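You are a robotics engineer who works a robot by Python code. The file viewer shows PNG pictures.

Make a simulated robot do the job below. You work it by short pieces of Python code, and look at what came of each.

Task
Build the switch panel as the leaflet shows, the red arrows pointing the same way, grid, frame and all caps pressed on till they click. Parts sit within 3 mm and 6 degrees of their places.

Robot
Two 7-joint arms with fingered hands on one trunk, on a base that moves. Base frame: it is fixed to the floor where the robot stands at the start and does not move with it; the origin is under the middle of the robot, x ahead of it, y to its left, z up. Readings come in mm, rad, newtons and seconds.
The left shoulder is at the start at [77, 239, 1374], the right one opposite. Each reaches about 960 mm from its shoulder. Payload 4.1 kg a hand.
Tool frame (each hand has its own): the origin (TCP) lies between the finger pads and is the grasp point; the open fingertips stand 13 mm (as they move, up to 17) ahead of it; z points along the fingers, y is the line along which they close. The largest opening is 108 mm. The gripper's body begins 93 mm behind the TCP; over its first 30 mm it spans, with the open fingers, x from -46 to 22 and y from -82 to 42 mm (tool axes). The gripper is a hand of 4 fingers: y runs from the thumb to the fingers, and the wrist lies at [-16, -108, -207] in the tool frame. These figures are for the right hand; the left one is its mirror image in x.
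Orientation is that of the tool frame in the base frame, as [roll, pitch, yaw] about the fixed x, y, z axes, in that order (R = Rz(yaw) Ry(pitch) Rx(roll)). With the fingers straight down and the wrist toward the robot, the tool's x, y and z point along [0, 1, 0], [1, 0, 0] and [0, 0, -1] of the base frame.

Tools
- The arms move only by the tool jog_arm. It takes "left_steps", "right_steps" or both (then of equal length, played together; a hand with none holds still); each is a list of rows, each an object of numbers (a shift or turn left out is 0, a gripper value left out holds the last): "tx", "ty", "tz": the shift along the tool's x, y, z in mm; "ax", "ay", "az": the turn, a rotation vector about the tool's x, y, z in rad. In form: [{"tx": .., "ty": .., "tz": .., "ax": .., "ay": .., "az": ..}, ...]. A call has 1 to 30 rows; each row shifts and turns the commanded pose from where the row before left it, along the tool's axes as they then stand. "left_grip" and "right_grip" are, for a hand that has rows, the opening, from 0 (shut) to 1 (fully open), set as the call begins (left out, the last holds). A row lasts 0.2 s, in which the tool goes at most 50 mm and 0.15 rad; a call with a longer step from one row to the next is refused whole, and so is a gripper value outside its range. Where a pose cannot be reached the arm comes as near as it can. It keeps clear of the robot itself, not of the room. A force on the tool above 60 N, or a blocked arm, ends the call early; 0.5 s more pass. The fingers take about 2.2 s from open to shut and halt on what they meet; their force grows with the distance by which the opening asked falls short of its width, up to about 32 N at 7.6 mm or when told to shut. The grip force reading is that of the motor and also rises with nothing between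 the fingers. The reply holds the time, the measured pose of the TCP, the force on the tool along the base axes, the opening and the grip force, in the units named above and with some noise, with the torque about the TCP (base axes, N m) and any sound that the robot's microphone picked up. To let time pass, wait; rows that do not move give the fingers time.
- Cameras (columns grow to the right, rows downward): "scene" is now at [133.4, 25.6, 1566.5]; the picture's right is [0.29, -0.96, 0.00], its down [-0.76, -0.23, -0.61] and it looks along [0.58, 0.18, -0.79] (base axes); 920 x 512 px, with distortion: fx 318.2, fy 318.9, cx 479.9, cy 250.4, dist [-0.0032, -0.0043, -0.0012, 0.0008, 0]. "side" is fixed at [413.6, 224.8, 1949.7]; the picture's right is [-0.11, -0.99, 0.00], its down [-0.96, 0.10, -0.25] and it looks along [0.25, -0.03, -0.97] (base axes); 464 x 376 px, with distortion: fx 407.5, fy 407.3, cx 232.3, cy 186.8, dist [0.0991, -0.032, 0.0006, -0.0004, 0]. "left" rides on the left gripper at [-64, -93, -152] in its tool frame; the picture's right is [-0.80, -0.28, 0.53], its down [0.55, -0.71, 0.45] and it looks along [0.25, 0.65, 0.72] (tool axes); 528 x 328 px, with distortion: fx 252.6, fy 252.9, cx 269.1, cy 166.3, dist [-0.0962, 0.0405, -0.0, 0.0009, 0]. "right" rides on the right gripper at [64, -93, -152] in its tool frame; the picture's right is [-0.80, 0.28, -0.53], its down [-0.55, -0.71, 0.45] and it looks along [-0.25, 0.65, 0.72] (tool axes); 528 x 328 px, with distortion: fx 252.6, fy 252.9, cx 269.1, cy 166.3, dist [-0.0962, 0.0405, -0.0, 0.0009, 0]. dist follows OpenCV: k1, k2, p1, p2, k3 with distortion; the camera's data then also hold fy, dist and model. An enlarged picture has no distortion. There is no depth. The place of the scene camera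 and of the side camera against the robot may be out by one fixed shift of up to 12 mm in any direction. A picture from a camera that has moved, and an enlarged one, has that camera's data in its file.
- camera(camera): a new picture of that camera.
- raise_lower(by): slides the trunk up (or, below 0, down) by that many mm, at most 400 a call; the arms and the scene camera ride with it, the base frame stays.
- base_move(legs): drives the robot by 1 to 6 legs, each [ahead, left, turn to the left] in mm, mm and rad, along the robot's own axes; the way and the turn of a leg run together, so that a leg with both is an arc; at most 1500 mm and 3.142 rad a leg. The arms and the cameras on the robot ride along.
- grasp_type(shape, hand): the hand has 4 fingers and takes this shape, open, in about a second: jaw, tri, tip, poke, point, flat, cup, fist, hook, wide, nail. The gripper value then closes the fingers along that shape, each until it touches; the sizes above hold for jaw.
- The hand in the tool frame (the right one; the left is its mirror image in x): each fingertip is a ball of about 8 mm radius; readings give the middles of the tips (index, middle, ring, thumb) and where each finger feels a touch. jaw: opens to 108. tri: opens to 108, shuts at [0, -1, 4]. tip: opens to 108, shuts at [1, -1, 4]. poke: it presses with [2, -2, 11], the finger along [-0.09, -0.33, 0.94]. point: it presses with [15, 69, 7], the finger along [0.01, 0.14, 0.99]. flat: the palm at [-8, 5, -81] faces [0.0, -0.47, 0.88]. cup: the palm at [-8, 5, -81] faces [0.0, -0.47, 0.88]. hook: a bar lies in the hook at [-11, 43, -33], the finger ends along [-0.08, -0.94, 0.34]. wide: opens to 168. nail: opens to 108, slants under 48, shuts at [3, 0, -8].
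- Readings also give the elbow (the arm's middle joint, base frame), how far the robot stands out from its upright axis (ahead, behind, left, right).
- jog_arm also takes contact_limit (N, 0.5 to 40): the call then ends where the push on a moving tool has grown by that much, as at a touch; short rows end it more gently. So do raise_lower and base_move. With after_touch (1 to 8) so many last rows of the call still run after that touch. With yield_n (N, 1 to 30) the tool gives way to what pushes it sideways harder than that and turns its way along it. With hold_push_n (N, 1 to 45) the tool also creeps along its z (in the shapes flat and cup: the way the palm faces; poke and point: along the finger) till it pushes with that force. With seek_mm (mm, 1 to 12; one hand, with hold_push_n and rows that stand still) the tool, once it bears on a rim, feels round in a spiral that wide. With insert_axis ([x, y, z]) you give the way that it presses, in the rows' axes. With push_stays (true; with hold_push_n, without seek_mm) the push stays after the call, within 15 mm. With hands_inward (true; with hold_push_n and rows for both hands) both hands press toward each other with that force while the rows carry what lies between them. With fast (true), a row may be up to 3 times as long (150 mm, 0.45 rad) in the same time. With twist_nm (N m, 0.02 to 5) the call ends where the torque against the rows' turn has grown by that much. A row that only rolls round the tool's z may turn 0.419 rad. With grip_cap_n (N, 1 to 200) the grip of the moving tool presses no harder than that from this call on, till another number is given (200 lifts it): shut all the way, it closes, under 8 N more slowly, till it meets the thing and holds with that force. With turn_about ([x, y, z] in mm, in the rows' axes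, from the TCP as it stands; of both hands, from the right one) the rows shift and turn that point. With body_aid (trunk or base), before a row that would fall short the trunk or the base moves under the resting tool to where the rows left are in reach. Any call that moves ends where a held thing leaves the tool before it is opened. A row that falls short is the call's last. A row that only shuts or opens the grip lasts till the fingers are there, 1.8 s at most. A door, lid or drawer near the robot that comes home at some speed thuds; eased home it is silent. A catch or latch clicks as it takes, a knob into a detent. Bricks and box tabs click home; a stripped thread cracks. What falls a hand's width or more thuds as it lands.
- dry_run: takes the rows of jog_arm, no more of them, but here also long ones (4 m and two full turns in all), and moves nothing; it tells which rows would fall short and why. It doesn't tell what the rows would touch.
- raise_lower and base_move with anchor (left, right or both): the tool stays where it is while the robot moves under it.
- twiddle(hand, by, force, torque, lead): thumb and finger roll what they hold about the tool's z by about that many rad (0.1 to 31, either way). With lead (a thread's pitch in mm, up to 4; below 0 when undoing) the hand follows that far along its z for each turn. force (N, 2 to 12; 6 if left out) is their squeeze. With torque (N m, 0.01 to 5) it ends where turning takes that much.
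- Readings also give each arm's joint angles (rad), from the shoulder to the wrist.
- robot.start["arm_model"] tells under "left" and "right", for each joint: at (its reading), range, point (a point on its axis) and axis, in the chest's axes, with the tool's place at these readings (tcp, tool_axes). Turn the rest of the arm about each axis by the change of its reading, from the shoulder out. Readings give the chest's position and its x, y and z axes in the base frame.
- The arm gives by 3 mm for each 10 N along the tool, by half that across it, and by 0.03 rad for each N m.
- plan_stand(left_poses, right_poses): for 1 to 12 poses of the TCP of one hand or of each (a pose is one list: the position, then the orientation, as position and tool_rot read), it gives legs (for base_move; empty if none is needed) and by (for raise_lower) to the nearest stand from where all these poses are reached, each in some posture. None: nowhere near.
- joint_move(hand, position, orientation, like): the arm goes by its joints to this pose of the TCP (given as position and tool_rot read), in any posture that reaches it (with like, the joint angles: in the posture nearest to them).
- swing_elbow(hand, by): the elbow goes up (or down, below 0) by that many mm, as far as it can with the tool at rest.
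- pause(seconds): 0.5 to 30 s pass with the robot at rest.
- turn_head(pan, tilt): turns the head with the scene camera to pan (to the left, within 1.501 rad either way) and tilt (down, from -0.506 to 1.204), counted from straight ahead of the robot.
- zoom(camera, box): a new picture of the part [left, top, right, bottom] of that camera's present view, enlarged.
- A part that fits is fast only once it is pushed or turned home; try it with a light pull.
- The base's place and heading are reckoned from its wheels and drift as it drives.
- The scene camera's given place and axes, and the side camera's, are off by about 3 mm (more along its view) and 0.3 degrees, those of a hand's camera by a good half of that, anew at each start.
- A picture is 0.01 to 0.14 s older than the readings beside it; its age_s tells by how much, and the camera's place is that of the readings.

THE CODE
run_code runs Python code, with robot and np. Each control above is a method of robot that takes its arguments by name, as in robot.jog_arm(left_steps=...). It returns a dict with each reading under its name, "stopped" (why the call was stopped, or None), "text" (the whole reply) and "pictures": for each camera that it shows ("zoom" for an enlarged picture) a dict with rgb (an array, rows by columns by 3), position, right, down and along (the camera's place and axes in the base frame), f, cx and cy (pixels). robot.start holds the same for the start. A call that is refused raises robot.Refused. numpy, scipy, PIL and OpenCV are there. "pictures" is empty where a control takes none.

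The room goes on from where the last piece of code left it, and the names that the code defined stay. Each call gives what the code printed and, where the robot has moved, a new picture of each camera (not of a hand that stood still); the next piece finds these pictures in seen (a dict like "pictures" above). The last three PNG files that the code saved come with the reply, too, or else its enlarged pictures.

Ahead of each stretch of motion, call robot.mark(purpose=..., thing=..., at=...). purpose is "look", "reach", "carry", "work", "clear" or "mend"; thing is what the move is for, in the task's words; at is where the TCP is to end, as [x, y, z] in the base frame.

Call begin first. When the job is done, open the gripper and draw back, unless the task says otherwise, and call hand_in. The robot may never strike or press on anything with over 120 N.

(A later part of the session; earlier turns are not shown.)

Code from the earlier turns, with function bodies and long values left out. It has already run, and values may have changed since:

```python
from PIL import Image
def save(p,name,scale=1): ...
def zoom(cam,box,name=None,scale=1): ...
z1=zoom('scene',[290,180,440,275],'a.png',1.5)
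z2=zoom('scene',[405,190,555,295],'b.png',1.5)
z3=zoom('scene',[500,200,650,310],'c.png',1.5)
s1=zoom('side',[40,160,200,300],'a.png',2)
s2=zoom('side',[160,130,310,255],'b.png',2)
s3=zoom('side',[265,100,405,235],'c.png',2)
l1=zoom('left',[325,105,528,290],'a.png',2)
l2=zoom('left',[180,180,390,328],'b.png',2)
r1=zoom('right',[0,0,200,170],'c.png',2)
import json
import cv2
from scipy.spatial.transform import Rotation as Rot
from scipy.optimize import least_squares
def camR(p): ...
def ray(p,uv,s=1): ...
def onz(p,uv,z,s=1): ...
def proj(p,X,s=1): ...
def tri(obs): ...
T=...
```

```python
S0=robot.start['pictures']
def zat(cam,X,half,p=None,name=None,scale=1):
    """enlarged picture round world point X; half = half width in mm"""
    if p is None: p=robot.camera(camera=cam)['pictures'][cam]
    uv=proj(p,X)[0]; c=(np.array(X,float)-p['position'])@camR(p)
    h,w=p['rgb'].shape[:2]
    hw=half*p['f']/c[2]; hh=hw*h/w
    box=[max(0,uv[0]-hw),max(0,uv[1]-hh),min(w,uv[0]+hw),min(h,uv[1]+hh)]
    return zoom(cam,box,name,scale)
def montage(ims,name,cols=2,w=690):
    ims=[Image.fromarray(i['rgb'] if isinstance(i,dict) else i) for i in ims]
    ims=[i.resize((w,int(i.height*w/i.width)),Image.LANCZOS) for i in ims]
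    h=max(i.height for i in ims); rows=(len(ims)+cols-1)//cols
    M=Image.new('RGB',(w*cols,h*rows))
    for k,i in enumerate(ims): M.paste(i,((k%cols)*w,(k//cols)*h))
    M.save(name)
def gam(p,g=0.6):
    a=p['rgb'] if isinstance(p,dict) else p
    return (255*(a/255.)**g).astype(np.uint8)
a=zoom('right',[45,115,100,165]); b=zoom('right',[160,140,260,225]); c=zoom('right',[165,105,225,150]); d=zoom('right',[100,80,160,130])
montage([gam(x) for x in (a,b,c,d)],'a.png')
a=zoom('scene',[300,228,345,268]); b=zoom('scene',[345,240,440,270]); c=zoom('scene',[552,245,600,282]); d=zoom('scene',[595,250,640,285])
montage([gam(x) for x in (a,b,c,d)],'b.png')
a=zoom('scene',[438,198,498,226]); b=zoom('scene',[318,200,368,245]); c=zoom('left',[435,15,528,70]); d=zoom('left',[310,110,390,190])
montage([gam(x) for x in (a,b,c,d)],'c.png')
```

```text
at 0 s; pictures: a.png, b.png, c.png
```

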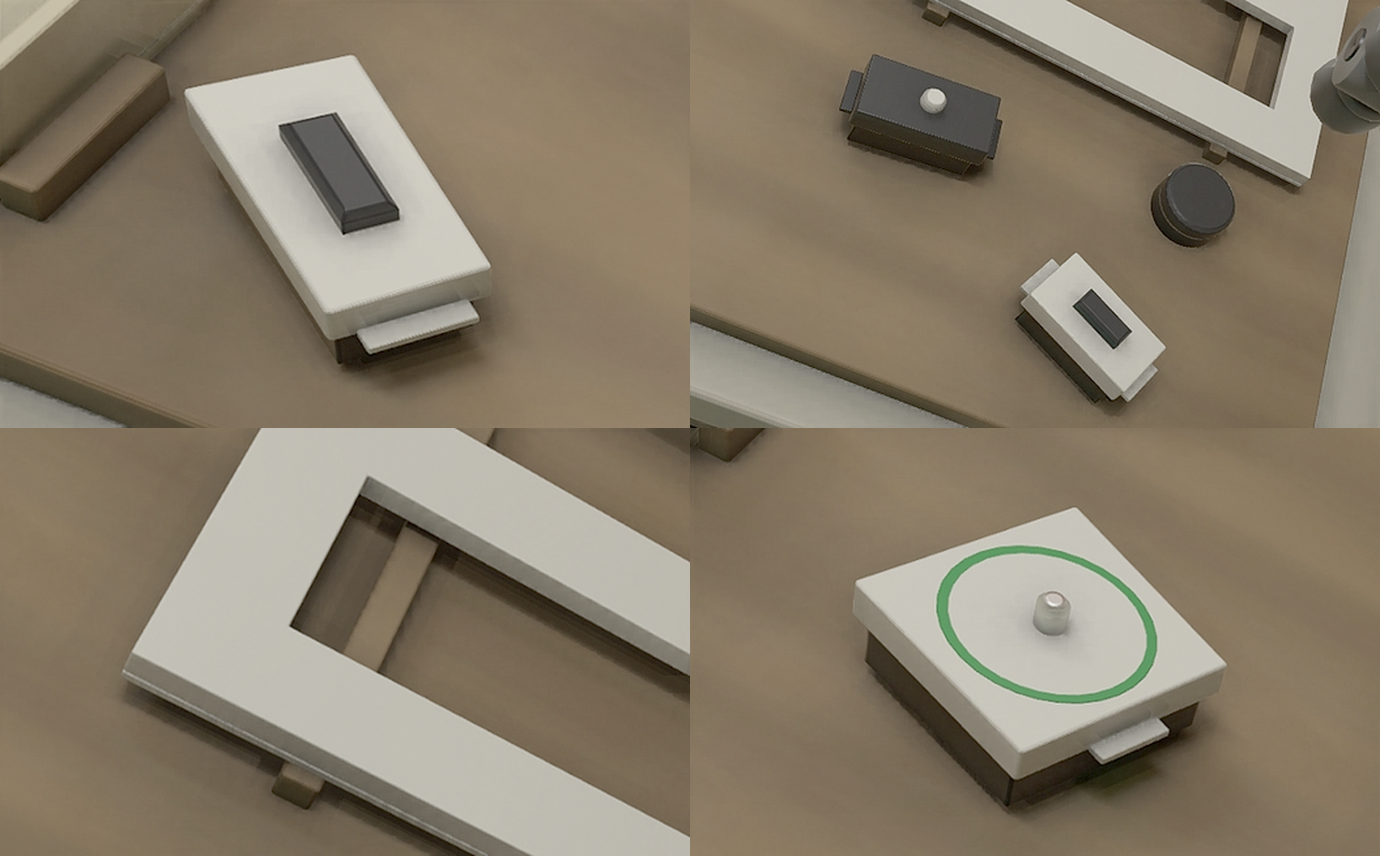

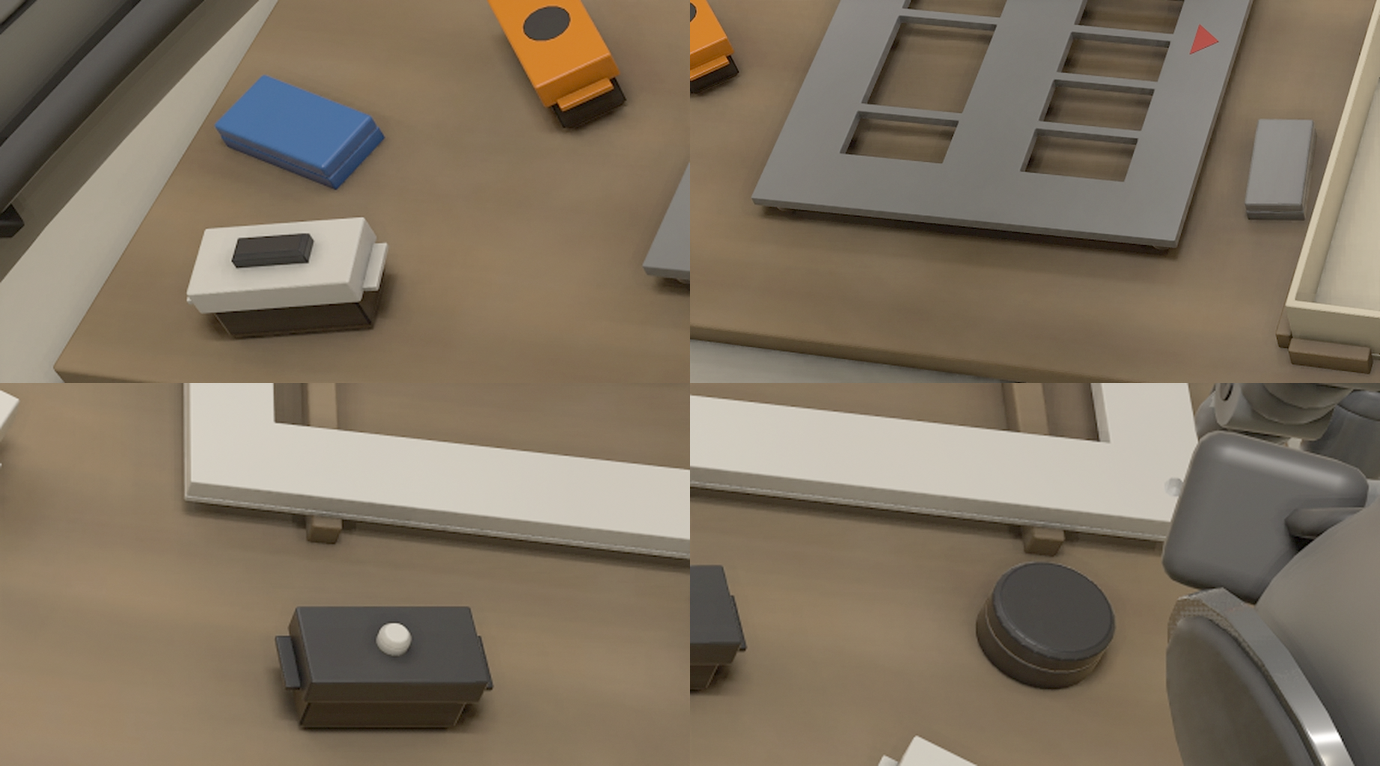

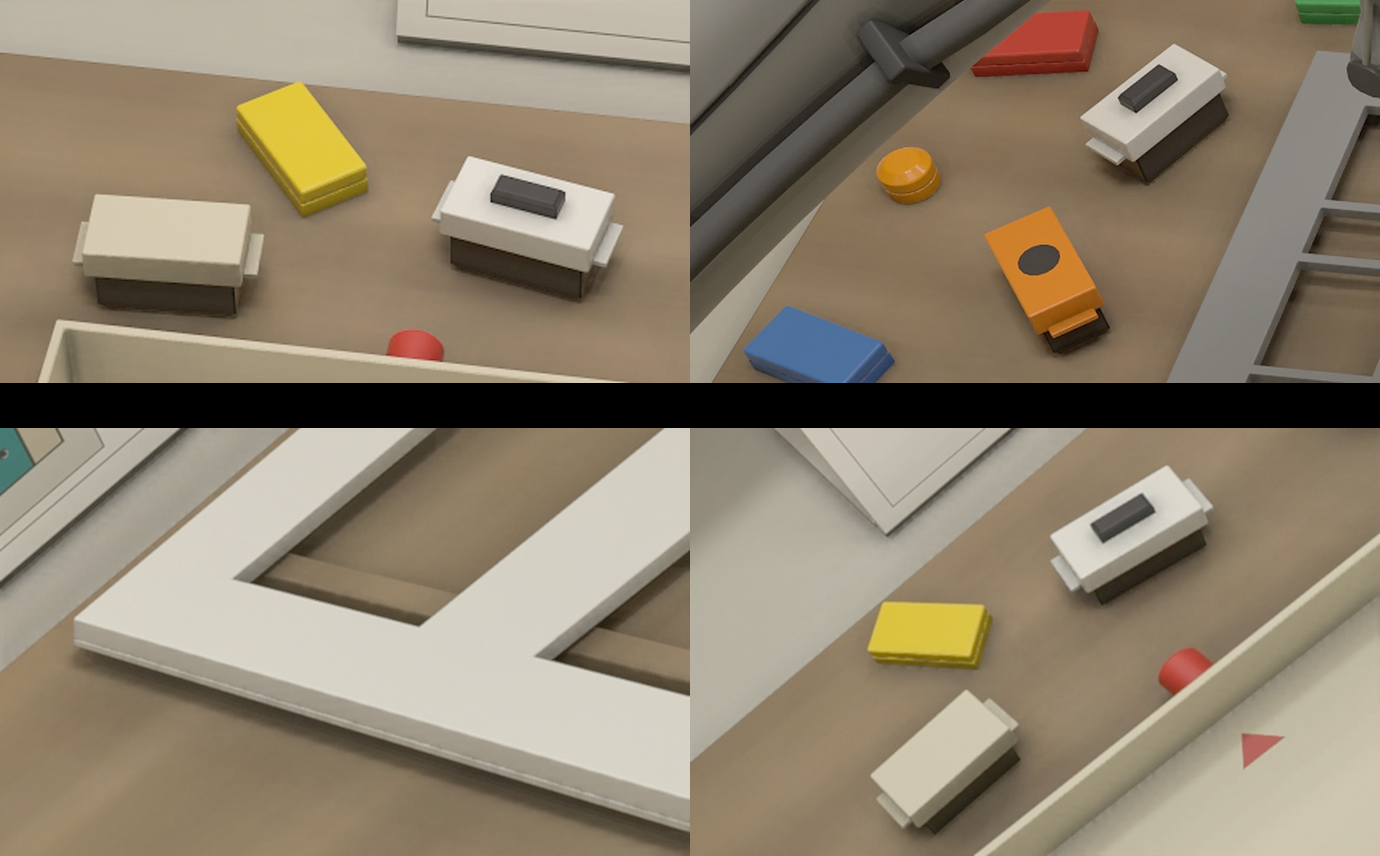

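```python
for p,c in [(z1,'scene'),(z2,'scene'),(z3,'scene'),(s1,'side'),(s2,'side'),(s3,'side'),(l1,'left'),(l2,'left'),(r1,'right')]: p['cam']=c
CORR={c:np.zeros(6) for c in ['scene','side','left','right']}
def fix(p,corr=None):
    c=(corr or CORR)[p['cam']]; R=camR(p)
    q=dict(p); q['position']=np.array(p['position'],float)+R@c[:3]
    R2=R@Rot.from_rotvec(c[3:]/1000).as_matrix()
    q['right'],q['down'],q['along']=R2[:,0],R2[:,1],R2[:,2]
    return q
PT=dict(T); del PT['arrow']
PT.update({'fFL':[(z3,(591,82),1.5),(s3,(252,128),2),(r1,(797,310),2)],
'fFR':[(z3,(1046,129),1.5),(s3,(616,40),2)],
'fNL':[(z3,(593,378),1.5),(s3,(349,428),2),(r1,(686,504),2)],
'gFL':[(z1,(780,209),1.5),(s1,(367,161),2)],
'gFR':[(z1,(1198,245),1.5),(s1,(683,78),2),(l2,(574,55),2)],
'gNR':[(z1,(1072,659),1.5),(s1,(774,445),2),(l2,(860,449),2)],
'dFL':[(z2,(1059,363),1.5),(s2,(739,255),2),(r1,(536,349),2)],
'dFR':[(z2,(1162,411),1.5),(s2,(836,271),2),(r1,(604,419),2)],
'dNR':[(z2,(1104,501),1.5),(s2,(820,373),2),(r1,(510,461),2)],
'dNL':[(z2,(997,452),1.5),(s2,(722,357),2),(r1,(436,382),2)],
'odot':[(z1,(517,406),1.5),(s1,(294,414),2),(l2,(293,595),2)],
'th1':[(z2,(966,182),1.5),(s2,(597,96),2),(r1,(539,197),2)],
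'th2':[(z2,(984,214),1.5),(s2,(624,125),2),(r1,(539,224),2)],
'atip':[(z2,(643,337),1.5),(s2,(387,340),2),(l1,(502,219),2),(r1,(137,159),2)],
'gtip':[(z1,(1119,437),1.5),(l2,(682,232),2)],
'bFL':[(s1,(47,110),2),(l2,(86,343),2)],
'bNL':[(s1,(136,722),2),(z1,(101,697),1.5)],
'bFR':[(s3,(652,13),2),(z3,(1103,137),1.5)],
})
names=list(PT); cams=list(CORR)
sig={'scene':[7,7,7,4,4,4],'side':[7,7,7,4,4,4],'left':[1.2,1.2,1.5,2.5,2.5,2.5],'right':[1.2,1.2,1.5,2.5,2.5,2.5]}
def res(x):
    corr={c:x[6*i:6*i+6] for i,c in enumerate(cams)}; r=[]
    for c in cams: r+=list(corr[c]/np.array(sig[c]))
    for j,n in enumerate(names):
        X=x[24+3*j:27+3*j]
        for p,uv,s in PT[n]: r+=list((proj(fix(p,corr),X,s)[0]-uv)/1.2)
    return np.array(r)
x0=np.concatenate([np.zeros(24)]+[tri(PT[n])[0] for n in names])
so=least_squares(res,x0,loss='soft_l1')
for i,c in enumerate(cams): CORR[c]=so.x[6*i:6*i+6]; print(c,CORR[c],'world shift',camR(S0[c])@CORR[c][:3])
P={}
for j,n in enumerate(names):
    P[n]=so.x[24+3*j:27+3*j]; print(n,P[n],[np.round(proj(fix(p),P[n],s)[0]-uv,1).tolist() for p,uv,s in PT[n]])
```

```text
scene [-6.54  7.04 10.11 -2.37  0.75  3.84] world shift [ -1.36   6.42 -12.31]
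side [-1.77  1.29  5.07 -0.06 -1.85  0.14] world shift [ 0.2   1.76 -5.23]
left [-0.18  0.25  0.26 -4.24 -0.89 -0.7 ] world shift [ 0.05  0.35 -0.2 ]
right [ 0.82  0.01 -0.28  0.53  2.83  0.75] world shift [ 0.04 -0.59  0.63]
FL [700.07 324.68 858.55] [[0.3, 0.0], [0.5, 0.2], [-1.0, 0.2]]
FR [729.02 130.94 858.41] [[0.2, 0.4], [0.4, -0.9], [0.2, 0.8], [-0.1, -0.7]]
NR [564.96 106.1  858.12] [[0.1, 0.9], [-0.7, -0.7], [0.1, -1.0], [-0.4, 0.1]]
NL [535.3  299.38 861.93] [[0.2, -0.0], [-0.4, 1.8], [-0.1, -0.8]]
fFL [865.05  -5.78 845.55] [[-0.5, 0.3], [0.3, -0.1], [0.4, -0.2]]
fFR [ 892.92 -199.31  846.51] [[0.7, -0.1], [-0.9, 0.2]]
fNL [701.52 -30.12 845.27] [[0.3, 1.2], [-0.3, 0.1], [0.3, -1.6]]
gFL [725.48 554.81 843.22] [[1.1, -0.2], [-1.1, 1.0]]
gFR [752.33 390.63 844.99] [[-0.6, 0.2], [0.6, -0.3], [-0.1, -0.2]]
gNR [560.3  357.64 842.82] [[-1.4, 0.2], [1.7, -1.5], [0.0, 0.0]]
dFL [720.92  61.85 854.65] [[-0.2, -0.1], [0.2, -0.1], [-0.1, 0.2]]
dFR [708.26  19.4  855.48] [[0.3, -0.0], [-0.5, 0.3], [0.2, -0.1]]
dNR [661.88  33.   853.48] [[-0.4, -0.9], [-0.1, 0.7], [0.5, 0.6]]
dNL [674.57  75.88 852.51] [[0.3, -2.9], [-0.1, -0.0], [-0.8, 4.0]]
odot [598.78 590.14 854.03] [[-0.2, 0.1], [0.3, -0.8], [0.0, 0.3]]
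th1 [804.   117.31 855.62] [[0.4, -0.0], [-0.1, -0.1], [-0.4, 0.1]]
th2 [788.53 106.5  855.52] [[-0.1, 0.1], [0.1, -0.1], [0.0, -0.1]]
atip [703.3  225.96 834.15] [[-0.5, -0.4], [-0.0, 0.3], [0.6, 1.1], [1.1, -0.5]]
gtip [654.72 380.61 844.87] [[0.2, -0.1], [-0.1, 0.3]]
bFL [775.86 724.32 826.42] [[-0.0, 0.1], [0.0, -0.1]]
bNL [460.66 680.19 823.73] [[-0.2, 0.3], [0.2, -0.1]]
bFR [ 914.06 -228.88  828.72] [[0.8, -0.2], [-0.6, 0.1]]
at 0 s; pictures: none, as the robot has not moved
```

```python
from scipy import ndimage as ndi
from PIL import ImageDraw
def Rz(a): 
    c,s=np.cos(a),np.sin(a); return np.array([[c,-s,0],[s,c,0],[0,0,1.]])
def rect(u0,u1,v0,v1,z=0):
    c=[(u0,v0,z),(u1,v0,z),(u1,v1,z),(u0,v1,z)]
    return [(c[i],c[(i+1)%4]) for i in range(4)]
def crect(L,W,z=0,u=0,v=0): return rect(u-L/2,u+L/2,v-W/2,v+W/2,z)
def circ(r,z=0,n=24,u=0,v=0):
    a=np.linspace(0,2*np.pi,n+1); k=1/np.cos(np.pi/n)**.67
    c=[(u+r*k*np.cos(t),v+r*k*np.sin(t),z) for t in a]; return [(c[i],c[i+1]) for i in range(n)]
def place(segs,pos,yaw=0,R=None):
    S=np.array(segs,float); R=Rz(yaw) if R is None else R
    return S@R.T+np.array(pos,float)
def smooth(p):
    if '_sm' not in p: p['_sm']=ndi.gaussian_filter(np.sqrt(p['rgb'].astype(np.float32)/255.),(1.0,1.0,0))
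    return p['_sm']
def findedges(p,S,rng_mm=1.5,step_mm=2.5,minG=0.006,margin=0.12,corr=None):
    """returns list of (seg index,u,v,strength)"""
    q=fix(p,corr); im=smooth(p); h,w=im.shape[:2]; out=[]
    for i,(A,B) in enumerate(S):
        n=max(1,int(np.linalg.norm(B-A)/step_mm)); t=margin+(1-2*margin)*(np.arange(n)+.5)/n
        X=A+t[:,None]*(B-A); dep=(X-q['position'])@q['along']
        if dep.min()<20: continue
        uv=proj(q,X); ab=proj(q,[A,B]); d=ab[1]-ab[0]
        if np.linalg.norm(d)<1: continue
        d/=np.linalg.norm(d); nr=np.array([-d[1],d[0]])
        for c,de in zip(uv,dep):
            r=max(2.5,rng_mm*p['f']/de)
            if not(r+3<c[0]<w-r-4 and r+3<c[1]<h-r-4): continue
            s=np.arange(-r-1,r+1.01,.25); prof=0
            for o in (-1.5,0,1.5):
                pts=c+o*d+s[:,None]*nr
                prof=prof+np.stack([ndi.map_coordinates(im[...,k],[pts[:,1],pts[:,0]],order=1) for k in range(3)],1)/3
            g=np.linalg.norm(prof[8:]-prof[:-8],axis=1)/2; ss=s[4:-4]
            pk=[k for k in range(1,len(g)-1) if g[k]>=g[k-1] and g[k]>g[k+1] and g[k]>minG]
            if not pk: continue
            k=max(pk,key=lambda k:g[k]**.5*np.exp(-.5*(ss[k]/(r*.8))**2))
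            e=c+ss[k]*nr; out.append((i,e[0],e[1],g[k]))
    return np.array(out).reshape(-1,4)
def edgeres(p,S,E,corr=None):
    if len(E)==0: return np.zeros(0)
    q=fix(p,corr); i=E[:,0].astype(int); A=proj(q,S[i,0]);B=proj(q,S[i,1]); d=B-A; d/=np.linalg.norm(d,axis=1)[:,None]
    dep=((S[i,0]+S[i,1])/2-q['position'])@q['along']
    return ((E[:,1]-A[:,0])*-d[:,1]+(E[:,2]-A[:,1])*d[:,0])*dep/p['f']
def draw(p,Ss,E=None,scale=1.5,g=0.7,col=(255,0,255)):
    im=Image.fromarray(gam(p,g)); im=im.resize((int(im.width*scale),int(im.height*scale)),Image.LANCZOS); D=ImageDraw.Draw(im); q=fix(p)
    for S in (Ss if isinstance(Ss,list) else [Ss]):
        for A,B in S:
            a,b=proj(q,[A,B],scale); D.line([tuple(a),tuple(b)],fill=col,width=1)
    if E is not None:
        for _,u,v,_ in E: u=(u+.5)*scale-.5;v=(v+.5)*scale-.5;D.ellipse([u-1,v-1,u+1,v+1],fill=(0,255,0))
    return np.array(im)
def fit(model,x0,pics,rngs=(2.5,1.2,0.7),prior=None,step=2.5,fs=0.2):
    x=np.array(x0,float); x00=x.copy()
    for rg in rngs:
        S=model(x); Es=[findedges(p,S,rg,step) for p in pics]
        def f(x):
            S=model(x); r=[edgeres(p,S,E) for p,E in zip(pics,Es)]
            if prior is not None: r.append((x-x00)/np.array(prior)*0.3)
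            return np.concatenate(r)
        so=least_squares(f,x,loss='cauchy',f_scale=max(fs,rg/4),x_scale='jac'); x=so.x
    S=model(x)
    st=[(p['cam'],len(E),round(float(np.median(np.abs(edgeres(p,S,E)))),2) if len(E) else None) for p,E in zip(pics,Es)]
    return x,Es,st
def Z(cam,X,half,p=None):
    z=zat(cam,X,half,p); z['cam']=cam; return z
def inview(p,X,m=8):
    uv=proj(p,X)[0]; h,w=p['rgb'].shape[:2]
    return (np.array(X)-p['position'])@p['along']>30 and m<uv[0]<w-m and m<uv[1]<h-m
for c in S0: S0[c]['cam']=c
# initial guesses from two picked points (ends of long axis) in the side view
def g2(p,a,b,z,s=2):
    A=onz(fix(p),a,z,s);B=onz(fix(p),b,z,s); return [*((A+B)/2),np.arctan2(*(B-A)[1::-1])]
G={'W1':g2(s1,(199,648),(283,604),854.5),'W2':g2(s1,(268,298),(292,212),854.5),'W3':g2(s2,(345,157),(442,155),854.5),
'W4':g2(s2,(724,528),(818,566),854.5),'W5':g2(s3,(618,548),(713,565),854.5),'beige':g2(s2,(148,272),(242,247),854.5),
'orange':g2(s1,(260,392),(330,437),854.5),'black':g2(s3,(434,515),(521,482),854.5),
'teal':g2(s2,(576,141),(646,81),854.5),'dimmer':g2(s2,(730,306),(828,322),854.5),
'yellow':g2(s2,(195,117),(263,166),839.5),'grey':g2(s2,(181,607),(148,522),839.5),'green':g2(s1,(317,107),(393,78),839.5),
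'red':g2(s1,(114,242),(188,206),839.5),'blue':g2(s1,(133,525),(218,525),839.5)}
VIS={'W1':['scene','side'],'W2':['scene','side'],'W3':['scene','side','left','right'],'W4':['scene','side','right'],'W5':['scene','side','right'],
'beige':['scene','side','left'],'orange':['scene','side','left'],'black':['scene','side','right'],'teal':['scene','side','left','right'],'dimmer':['scene','side','left','right'],
'yellow':['scene','side','left'],'grey':['scene','side','left'],'green':['scene','side'],'red':['scene','side','left'],'blue':['scene','side']}
PICS={}
for n in G:
    PICS[n]=[Z(c,G[n][:3],60 if c!='scene' else 70,fix(S0[c])) for c in VIS[n]]
    print(n,np.array(G[n]))
```

```text
W1 [498.95 617.41 854.5   -1.18]
W2 [678.95 595.45 854.5   -0.29]
W3 [785.2  214.17 854.5   -1.66]
W4 [585.61  66.12 854.5   -2.07]
W5 [ 618.75 -170.49  854.5    -1.86]
beige [745.32 309.38 854.5   -1.41]
orange [598.04 589.7  854.5   -2.22]
black [657.09 -84.91 854.5   -1.31]
teal [796.34 111.53 854.5   -0.95]
dimmer [691.3   47.68 854.5   -1.85]
yellow [805.71 290.06 839.5   -2.32]
grey [609.16 335.75 839.5    0.29]
green [764.15 560.45 839.5   -1.29]
red [705.61 665.42 839.5   -1.19]
blue [552.25 654.15 839.5   -1.68]
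at 0 s; pictures: 071_zoom.png, 072_zoom.png, 073_zoom.png
```

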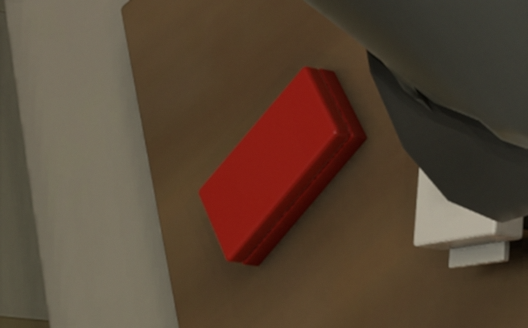

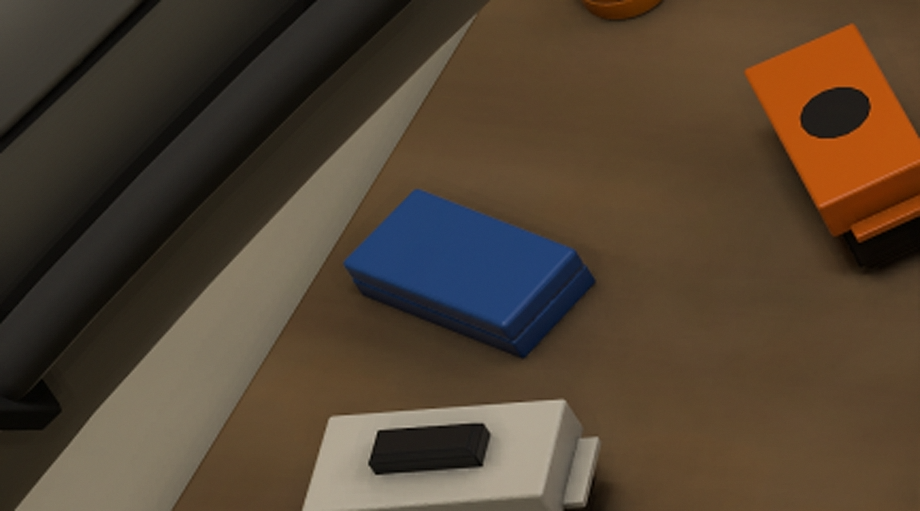

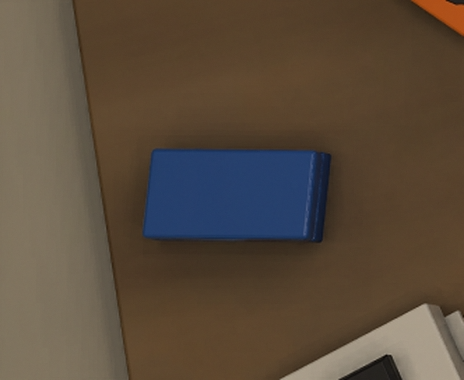

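```python
m_rect=lambda x: place(crect(x[4],x[5]),x[:3],x[3])
FIT={}; ims=[]
for n in G:
    L,W=(45,45) if n in('teal','dimmer') else (42,21) if n in('yellow','grey','green','red','blue') else (45,22)
    x,Es,st=fit(m_rect,G[n]+[L,W],PICS[n],rngs=(2,1.2,0.7),step=1.5)
    FIT[n]=x; print(n,x[:3],round(np.degrees(x[3]),1),x[4:],st)
    if n in('W1','teal','grey','red','green'): ims+= [draw(p,m_rect(x),E) for p,E in zip(PICS[n],Es)]
montage(ims[:6],'a.png',3,520);montage(ims[6:],'b.png',3,520)
```

```text
W1 [498.22 616.23 854.95] -67.7 [44.85 23.51] [('scene', 88, 0.07), ('side', 88, 0.06)]
W2 [679.41 594.19 854.36] -17.1 [44.76 23.59] [('scene', 88, 0.1), ('side', 88, 0.06)]
W3 [784.17 213.78 854.85] -93.1 [44.86 23.49] [('scene', 88, 0.05), ('side', 88, 0.06), ('left', 88, 0.18), ('right', 88, 0.16)]
W4 [585.69  66.53 854.46] -117.3 [44.88 23.45] [('scene', 88, 0.03), ('side', 88, 0.07), ('right', 88, 0.07)]
W5 [ 619.22 -170.49  854.64] -107.2 [44.87 23.48] [('scene', 88, 0.06), ('side', 88, 0.06), ('right', 88, 0.07)]
beige [744.54 309.   854.95] -78.6 [44.72 23.44] [('scene', 88, 0.05), ('side', 88, 0.05), ('left', 88, 0.05)]
orange [597.89 589.07 854.59] -128.8 [44.96 23.64] [('scene', 90, 0.07), ('side', 87, 0.25), ('left', 90, 0.05)]
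black [656.98 -85.96 854.44] -73.0 [45.44 23.01] [('scene', 88, 0.08), ('side', 90, 0.05), ('right', 90, 0.09)]
teal [796.31 111.69 854.69] -54.6 [44.77 48.3 ] [('scene', 122, 0.04), ('side', 122, 0.08), ('left', 122, 0.23), ('right', 122, 0.13)]
dimmer [691.51  47.41 854.38] -106.5 [44.98 48.52] [('scene', 124, 0.04), ('side', 124, 0.14), ('left', 124, 0.06), ('right', 124, 0.05)]
yellow [805.16 289.74 839.34] -133.3 [41.87 22.08] [('scene', 82, 0.08), ('side', 82, 0.01), ('left', 82, 0.13)]
grey [608.98 336.3  839.63] 15.9 [41.23 21.49] [('scene', 82, 0.07), ('side', 82, 0.27), ('left', 82, 0.13)]
green [764.84 561.26 838.87] -74.9 [41.55 22.  ] [('scene', 48, 0.11), ('side', 82, 0.04)]
red [705.7  666.2  838.78] -68.9 [41.92 21.97] [('scene', 71, 0.21), ('side', 82, 0.06), ('left', 82, 0.12)]
blue [551.41 654.35 840.07] -96.5 [41.5  22.19] [('scene', 82, 0.09), ('side', 82, 0.09)]
at 0 s; pictures: a.png, b.png
```

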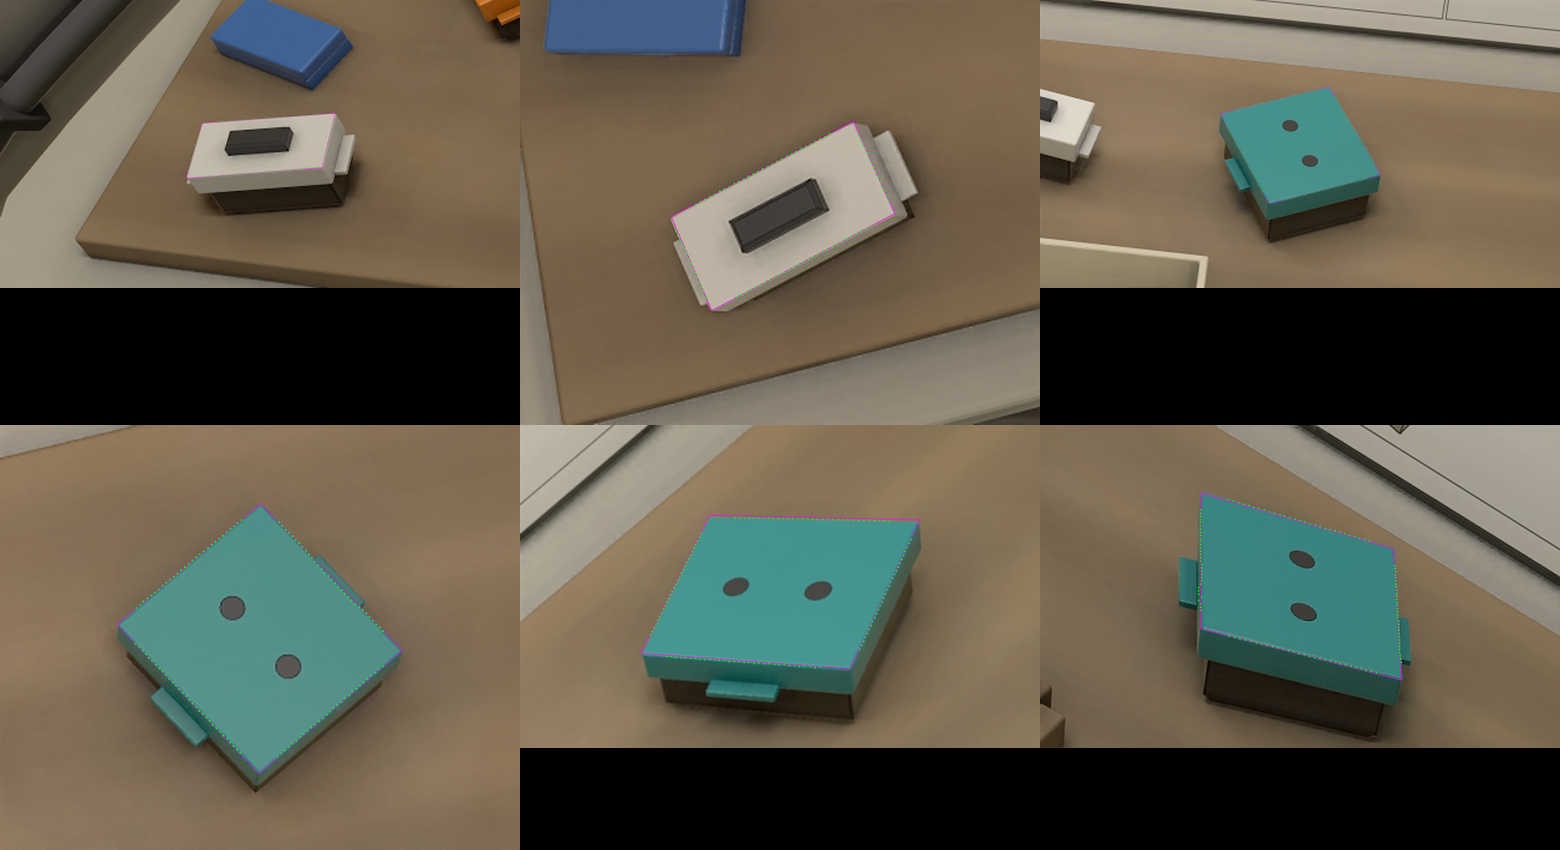

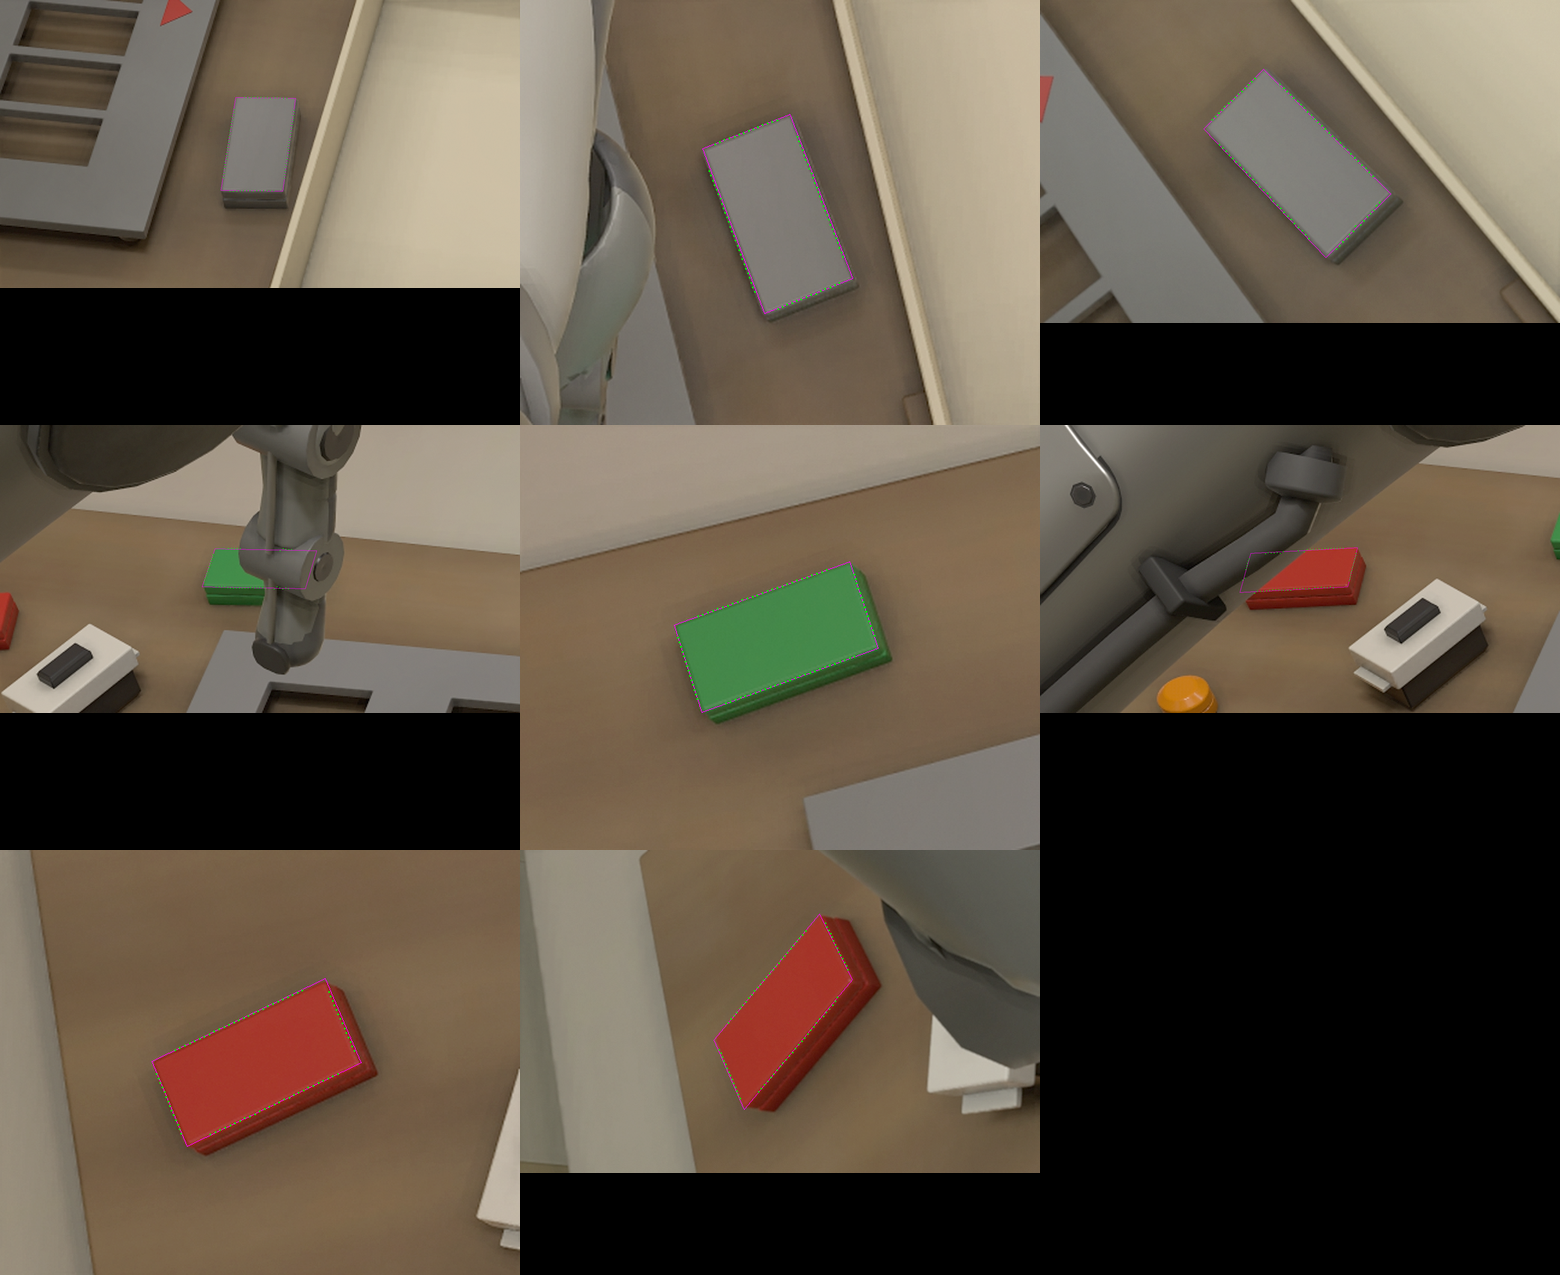

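```python
# local frame of panel parts: u = arrow direction, v = to its left
def gridsegs(L=166,W=196,ru=35,hl=40,hw=20.5,pitch=25,z=0):
    s=crect(L,W,z)
    for k in range(6): s+=crect(hl,hw,z,ru,(2.5-k)*pitch)
    for v,w in ((2,hw+pitch),(.5,hw),(-1,hw+pitch),(-2.5,hw)): s+=crect(hl,w,z,-ru,v*pitch)
    return s
c0=(P['gFL']+P['gNR'])/2; yaw=np.arctan2(*(P['gFR']-P['gFL'])[1::-1])
for uv in [(915,535),(1028,545),(1015,591),(899,581),(718,515),(830,525),(812,571),(698,561),(827,261),(930,270),(898,359),(790,350)]:
    print((onz(fix(z1),uv,844,1.5)-c0)@Rz(yaw))
print(c0,np.degrees(yaw))
PICS['grid']=[Z('scene',c0+[55,0,0],125,fix(S0['scene'])),Z('scene',c0+[-50,0,0],125,fix(S0['scene'])),Z('side',c0+[30,20,0],130,fix(S0['side'])),l2]
tc=(P['FL']+P['NR'])/2
PICS['tray']=[Z('scene',tc,160,fix(S0['scene'])),Z('side',tc,150,fix(S0['side'])),l1,r1]
fc=(P['fFR']+P['fNL'])/2
PICS['frame']=[Z('scene',fc,150,fix(S0['scene'])),Z('side',fc,150,fix(S0['side'])),Z('right',fc,170,fix(S0['right'])),Z('left',fc+[0,50,0],110,fix(S0['left']))]
fyaw=np.arctan2(*(P['fFL']-P['fNL'])[1::-1])
for uv in [(308,159),(589,91),(616,173),(334,240),(351,287),(634,218),(663,301),(379,374)]:
    print((onz(fix(s3),uv,845.5,2)-fc)@Rz(fyaw))
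print(fc,np.degrees(fyaw))
montage(PICS['grid'],'a.png')
```

```text
[ 16.21 -53.19   0.98]
[ 56.82 -52.37   0.98]
[ 57.8  -72.55   0.98]
[ 16.71 -73.57   0.98]
[-55.6  -53.53   0.98]
[-14.86 -52.74   0.98]
[-14.62 -73.28   0.98]
[-55.49 -74.21   0.98]
[-56.79  71.75   0.98]
[-16.24  72.25   0.98]
[-14.66  26.47   0.98]
[-55.91  25.61   0.98]
[642.89 456.22 843.02] -80.70939894328357
[59.58 75.17 -0.39]
[ 59.02 -75.92  -0.39]
[ 12.65 -74.59  -0.39]
[14.2  75.4  -0.39]
[-11.98  74.6   -0.39]
[-12.82 -75.43  -0.39]
[-58.6  -74.92  -0.39]
[-59.29  74.81  -0.39]
[ 797.22 -114.72  845.89] 8.464332359512177
at 0 s; pictures: a.png
```

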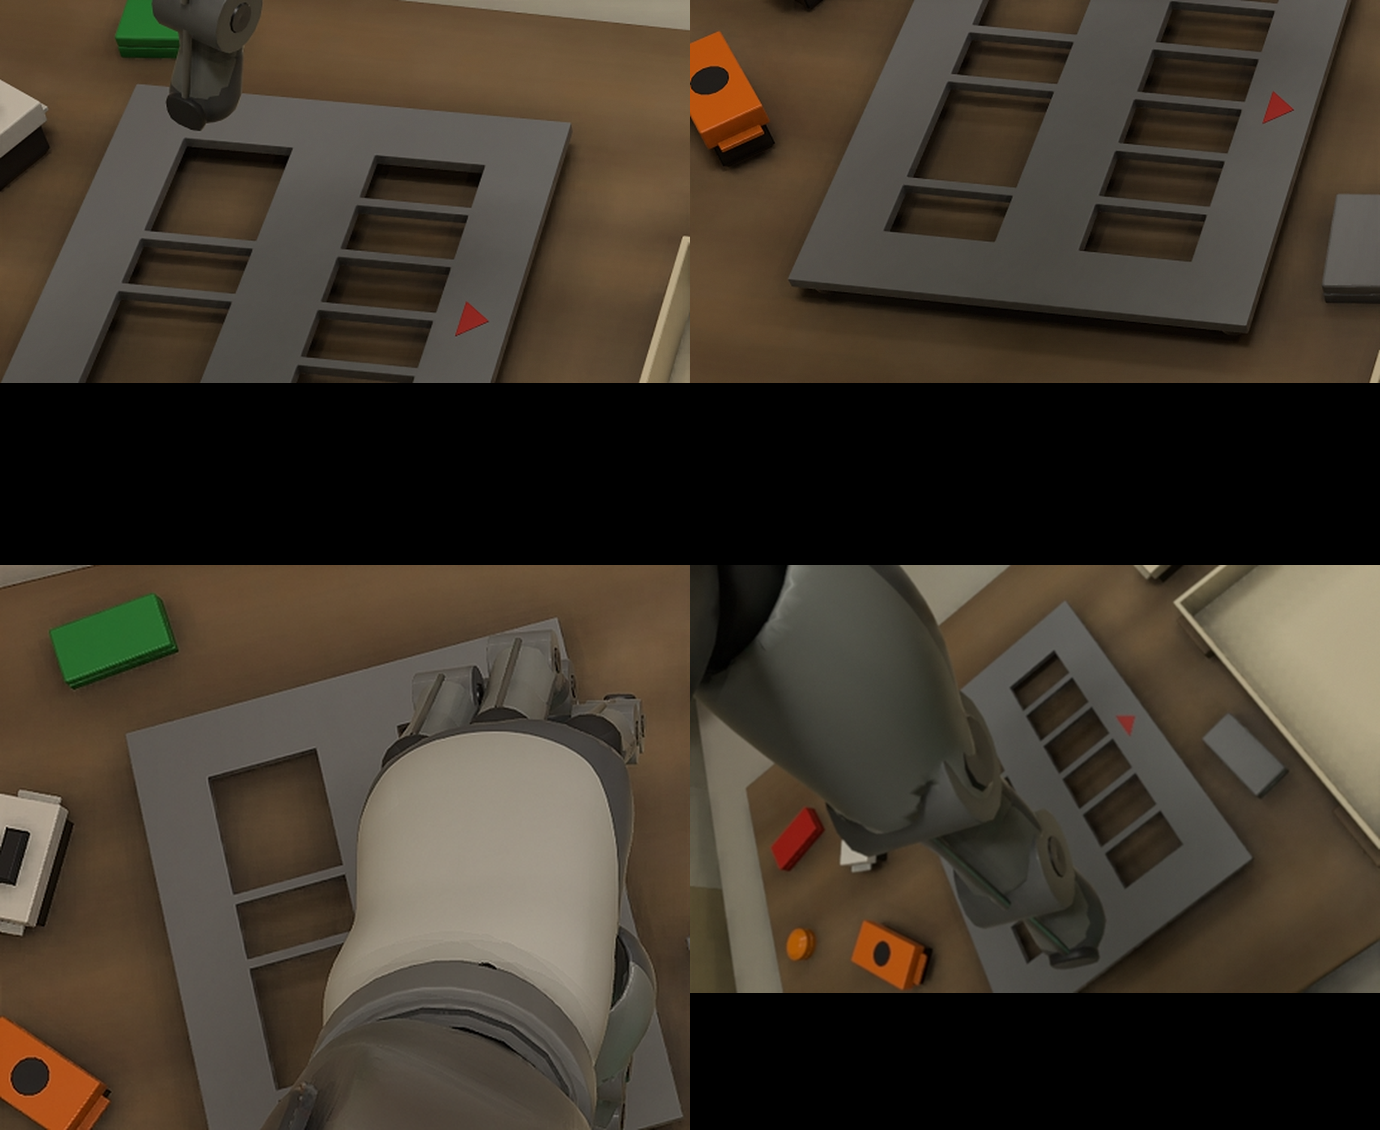

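```python
m_grid=lambda x: place(gridsegs(*x[4:9]),x[:3],x[3])
xg,Eg,st=fit(m_grid,[*c0[:2],844,np.radians(-80.0),166,196,36,41,20.6],PICS['grid']); print('grid',xg,np.degrees(xg[3]),st)
m_tray=lambda x: place(crect(x[4],x[5])+crect(x[4]-2*x[6],x[5]-2*x[6]),x[:3],x[3])
xt,Et,st=fit(m_tray,[*tc[:2],858.5,np.radians(8.6),166,196,2.5],PICS['tray'],rngs=(1.2,.8,.6)); print('tray',xt,np.degrees(xt[3]),st)
def framesegs(L=166,W=196,ru=36,wl=46,ww=150,z=0): return crect(L,W,z)+crect(wl,ww,z,ru)+crect(wl,ww,z,-ru)
m_frame=lambda x: place(framesegs(*x[4:9]),x[:3],x[3])
xf,Ef,st=fit(m_frame,[*fc[:2],845.5,fyaw,166,196,36,46,150],PICS['frame'],rngs=(1.5,1,.7)); print('frame',xf,np.degrees(xf[3]),st)
FIT.update(grid=xg,tray=xt,frame=xf)
MOD={n:m_rect for n in G}; MOD.update(grid=m_grid,tray=m_tray,frame=m_frame)
# joint refinement
use=['grid','tray','frame','W1','W2','W3','W4','W5','beige','orange','teal','dimmer','black']
EE={n:[findedges(p,MOD[n](FIT[n]),0.7,4) for p in PICS[n]] for n in use}
def unpack(x):
    corr={c:x[6*i:6*i+6] for i,c in enumerate(cams)}; k=24; F={}
    for n in use: F[n]=x[k:k+len(FIT[n])]; k+=len(FIT[n])
    return corr,F
def res(x):
    corr,F=unpack(x); r=[corr[c]/np.array(sig[c])*.5 for c in cams]
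    zs=np.array([F[n][2] for n in use[3:]]); r.append((zs-zs.mean())*3)
    for n in use:
        S=MOD[n](F[n]); r+=[edgeres(p,S,E,corr) for p,E in zip(PICS[n],EE[n])]
    return np.concatenate(r)
x0=np.concatenate([CORR[c] for c in cams]+[FIT[n] for n in use])
import time;t0=time.time()
so=least_squares(res,x0,loss='cauchy',f_scale=.3,x_scale='jac',max_nfev=15); print(time.time()-t0)
corr,F=unpack(so.x); CORR.update(corr); FIT.update(F)
for c in cams: print(c,CORR[c])
for n in use: print(n,FIT[n],round(np.degrees(FIT[n][3]),2))
montage([draw(p,m_grid(FIT['grid'])) for p in PICS['grid'][:2]]+[draw(PICS['tray'][0],m_tray(FIT['tray'])),draw(PICS['frame'][0],m_frame(FIT['frame']))],'a.png',2,900)
```

```text
grid [642.45 456.36 843.65  -1.4  166.4  196.51  36.16  41.37  21.25] -80.20142387546814 [('scene', 544, 0.05), ('scene', 615, 0.08), ('side', 432, 0.13), ('left', 647, 0.39)]
tray [632.3  215.56 858.85   0.15 166.2  196.33   2.7 ] 8.436470711681768 [('scene', 568, 0.09), ('side', 568, 0.01), ('left', 568, 0.44), ('right', 260, 0.2)]
frame [ 797.45 -114.62  845.75    0.15  166.07  196.22   36.06   46.77  151.01] 8.395890898100115 [('scene', 597, 0.08), ('side', 600, 0.01), ('right', 593, 0.01), ('left', 232, 0.51)]
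34.52930521965027
scene [-5.43  5.99 11.78 -1.98  1.17  3.92]
side [-0.97  1.27  7.16  1.15 -1.47  0.53]
left [ 0.09  0.38 -0.11 -0.36 -1.   -2.35]
right [ 0.6  -1.62  0.11 -0.68  5.63  0.51]
grid [643.42 454.27 845.31  -1.4  165.87 196.19  36.01  41.14  21.16] -80.24
tray [633.39 214.26 860.19   0.15 165.82 195.89   2.73] 8.41
frame [ 797.95 -115.14  847.4     0.15  165.71  195.67   35.99   46.64  150.52] 8.36
W1 [499.87 613.82 856.15  -1.18  44.81  23.46] -67.65
W2 [680.4  591.6  856.02  -0.3   44.64  23.53] -17.06
W3 [785.09 212.38 855.94  -1.63  44.67  23.5 ] -93.11
W4 [586.79  65.64 856.04  -2.05  44.73  23.37] -117.38
W5 [ 620.19 -170.69  856.1    -1.87   44.72   23.43] -107.28
beige [745.47 307.5  856.14  -1.37  44.66  23.4 ] -78.59
orange [598.8  586.39 856.43  -2.25  44.66  23.52] -128.93
teal [797.05 110.54 856.02  -0.95  44.64  48.21] -54.57
dimmer [692.19  46.47 856.07  -1.86  44.86  48.42] -106.56
black [657.83 -86.44 856.05  -1.28  45.29  22.95] -73.07
at 0 s; pictures: a.png
```

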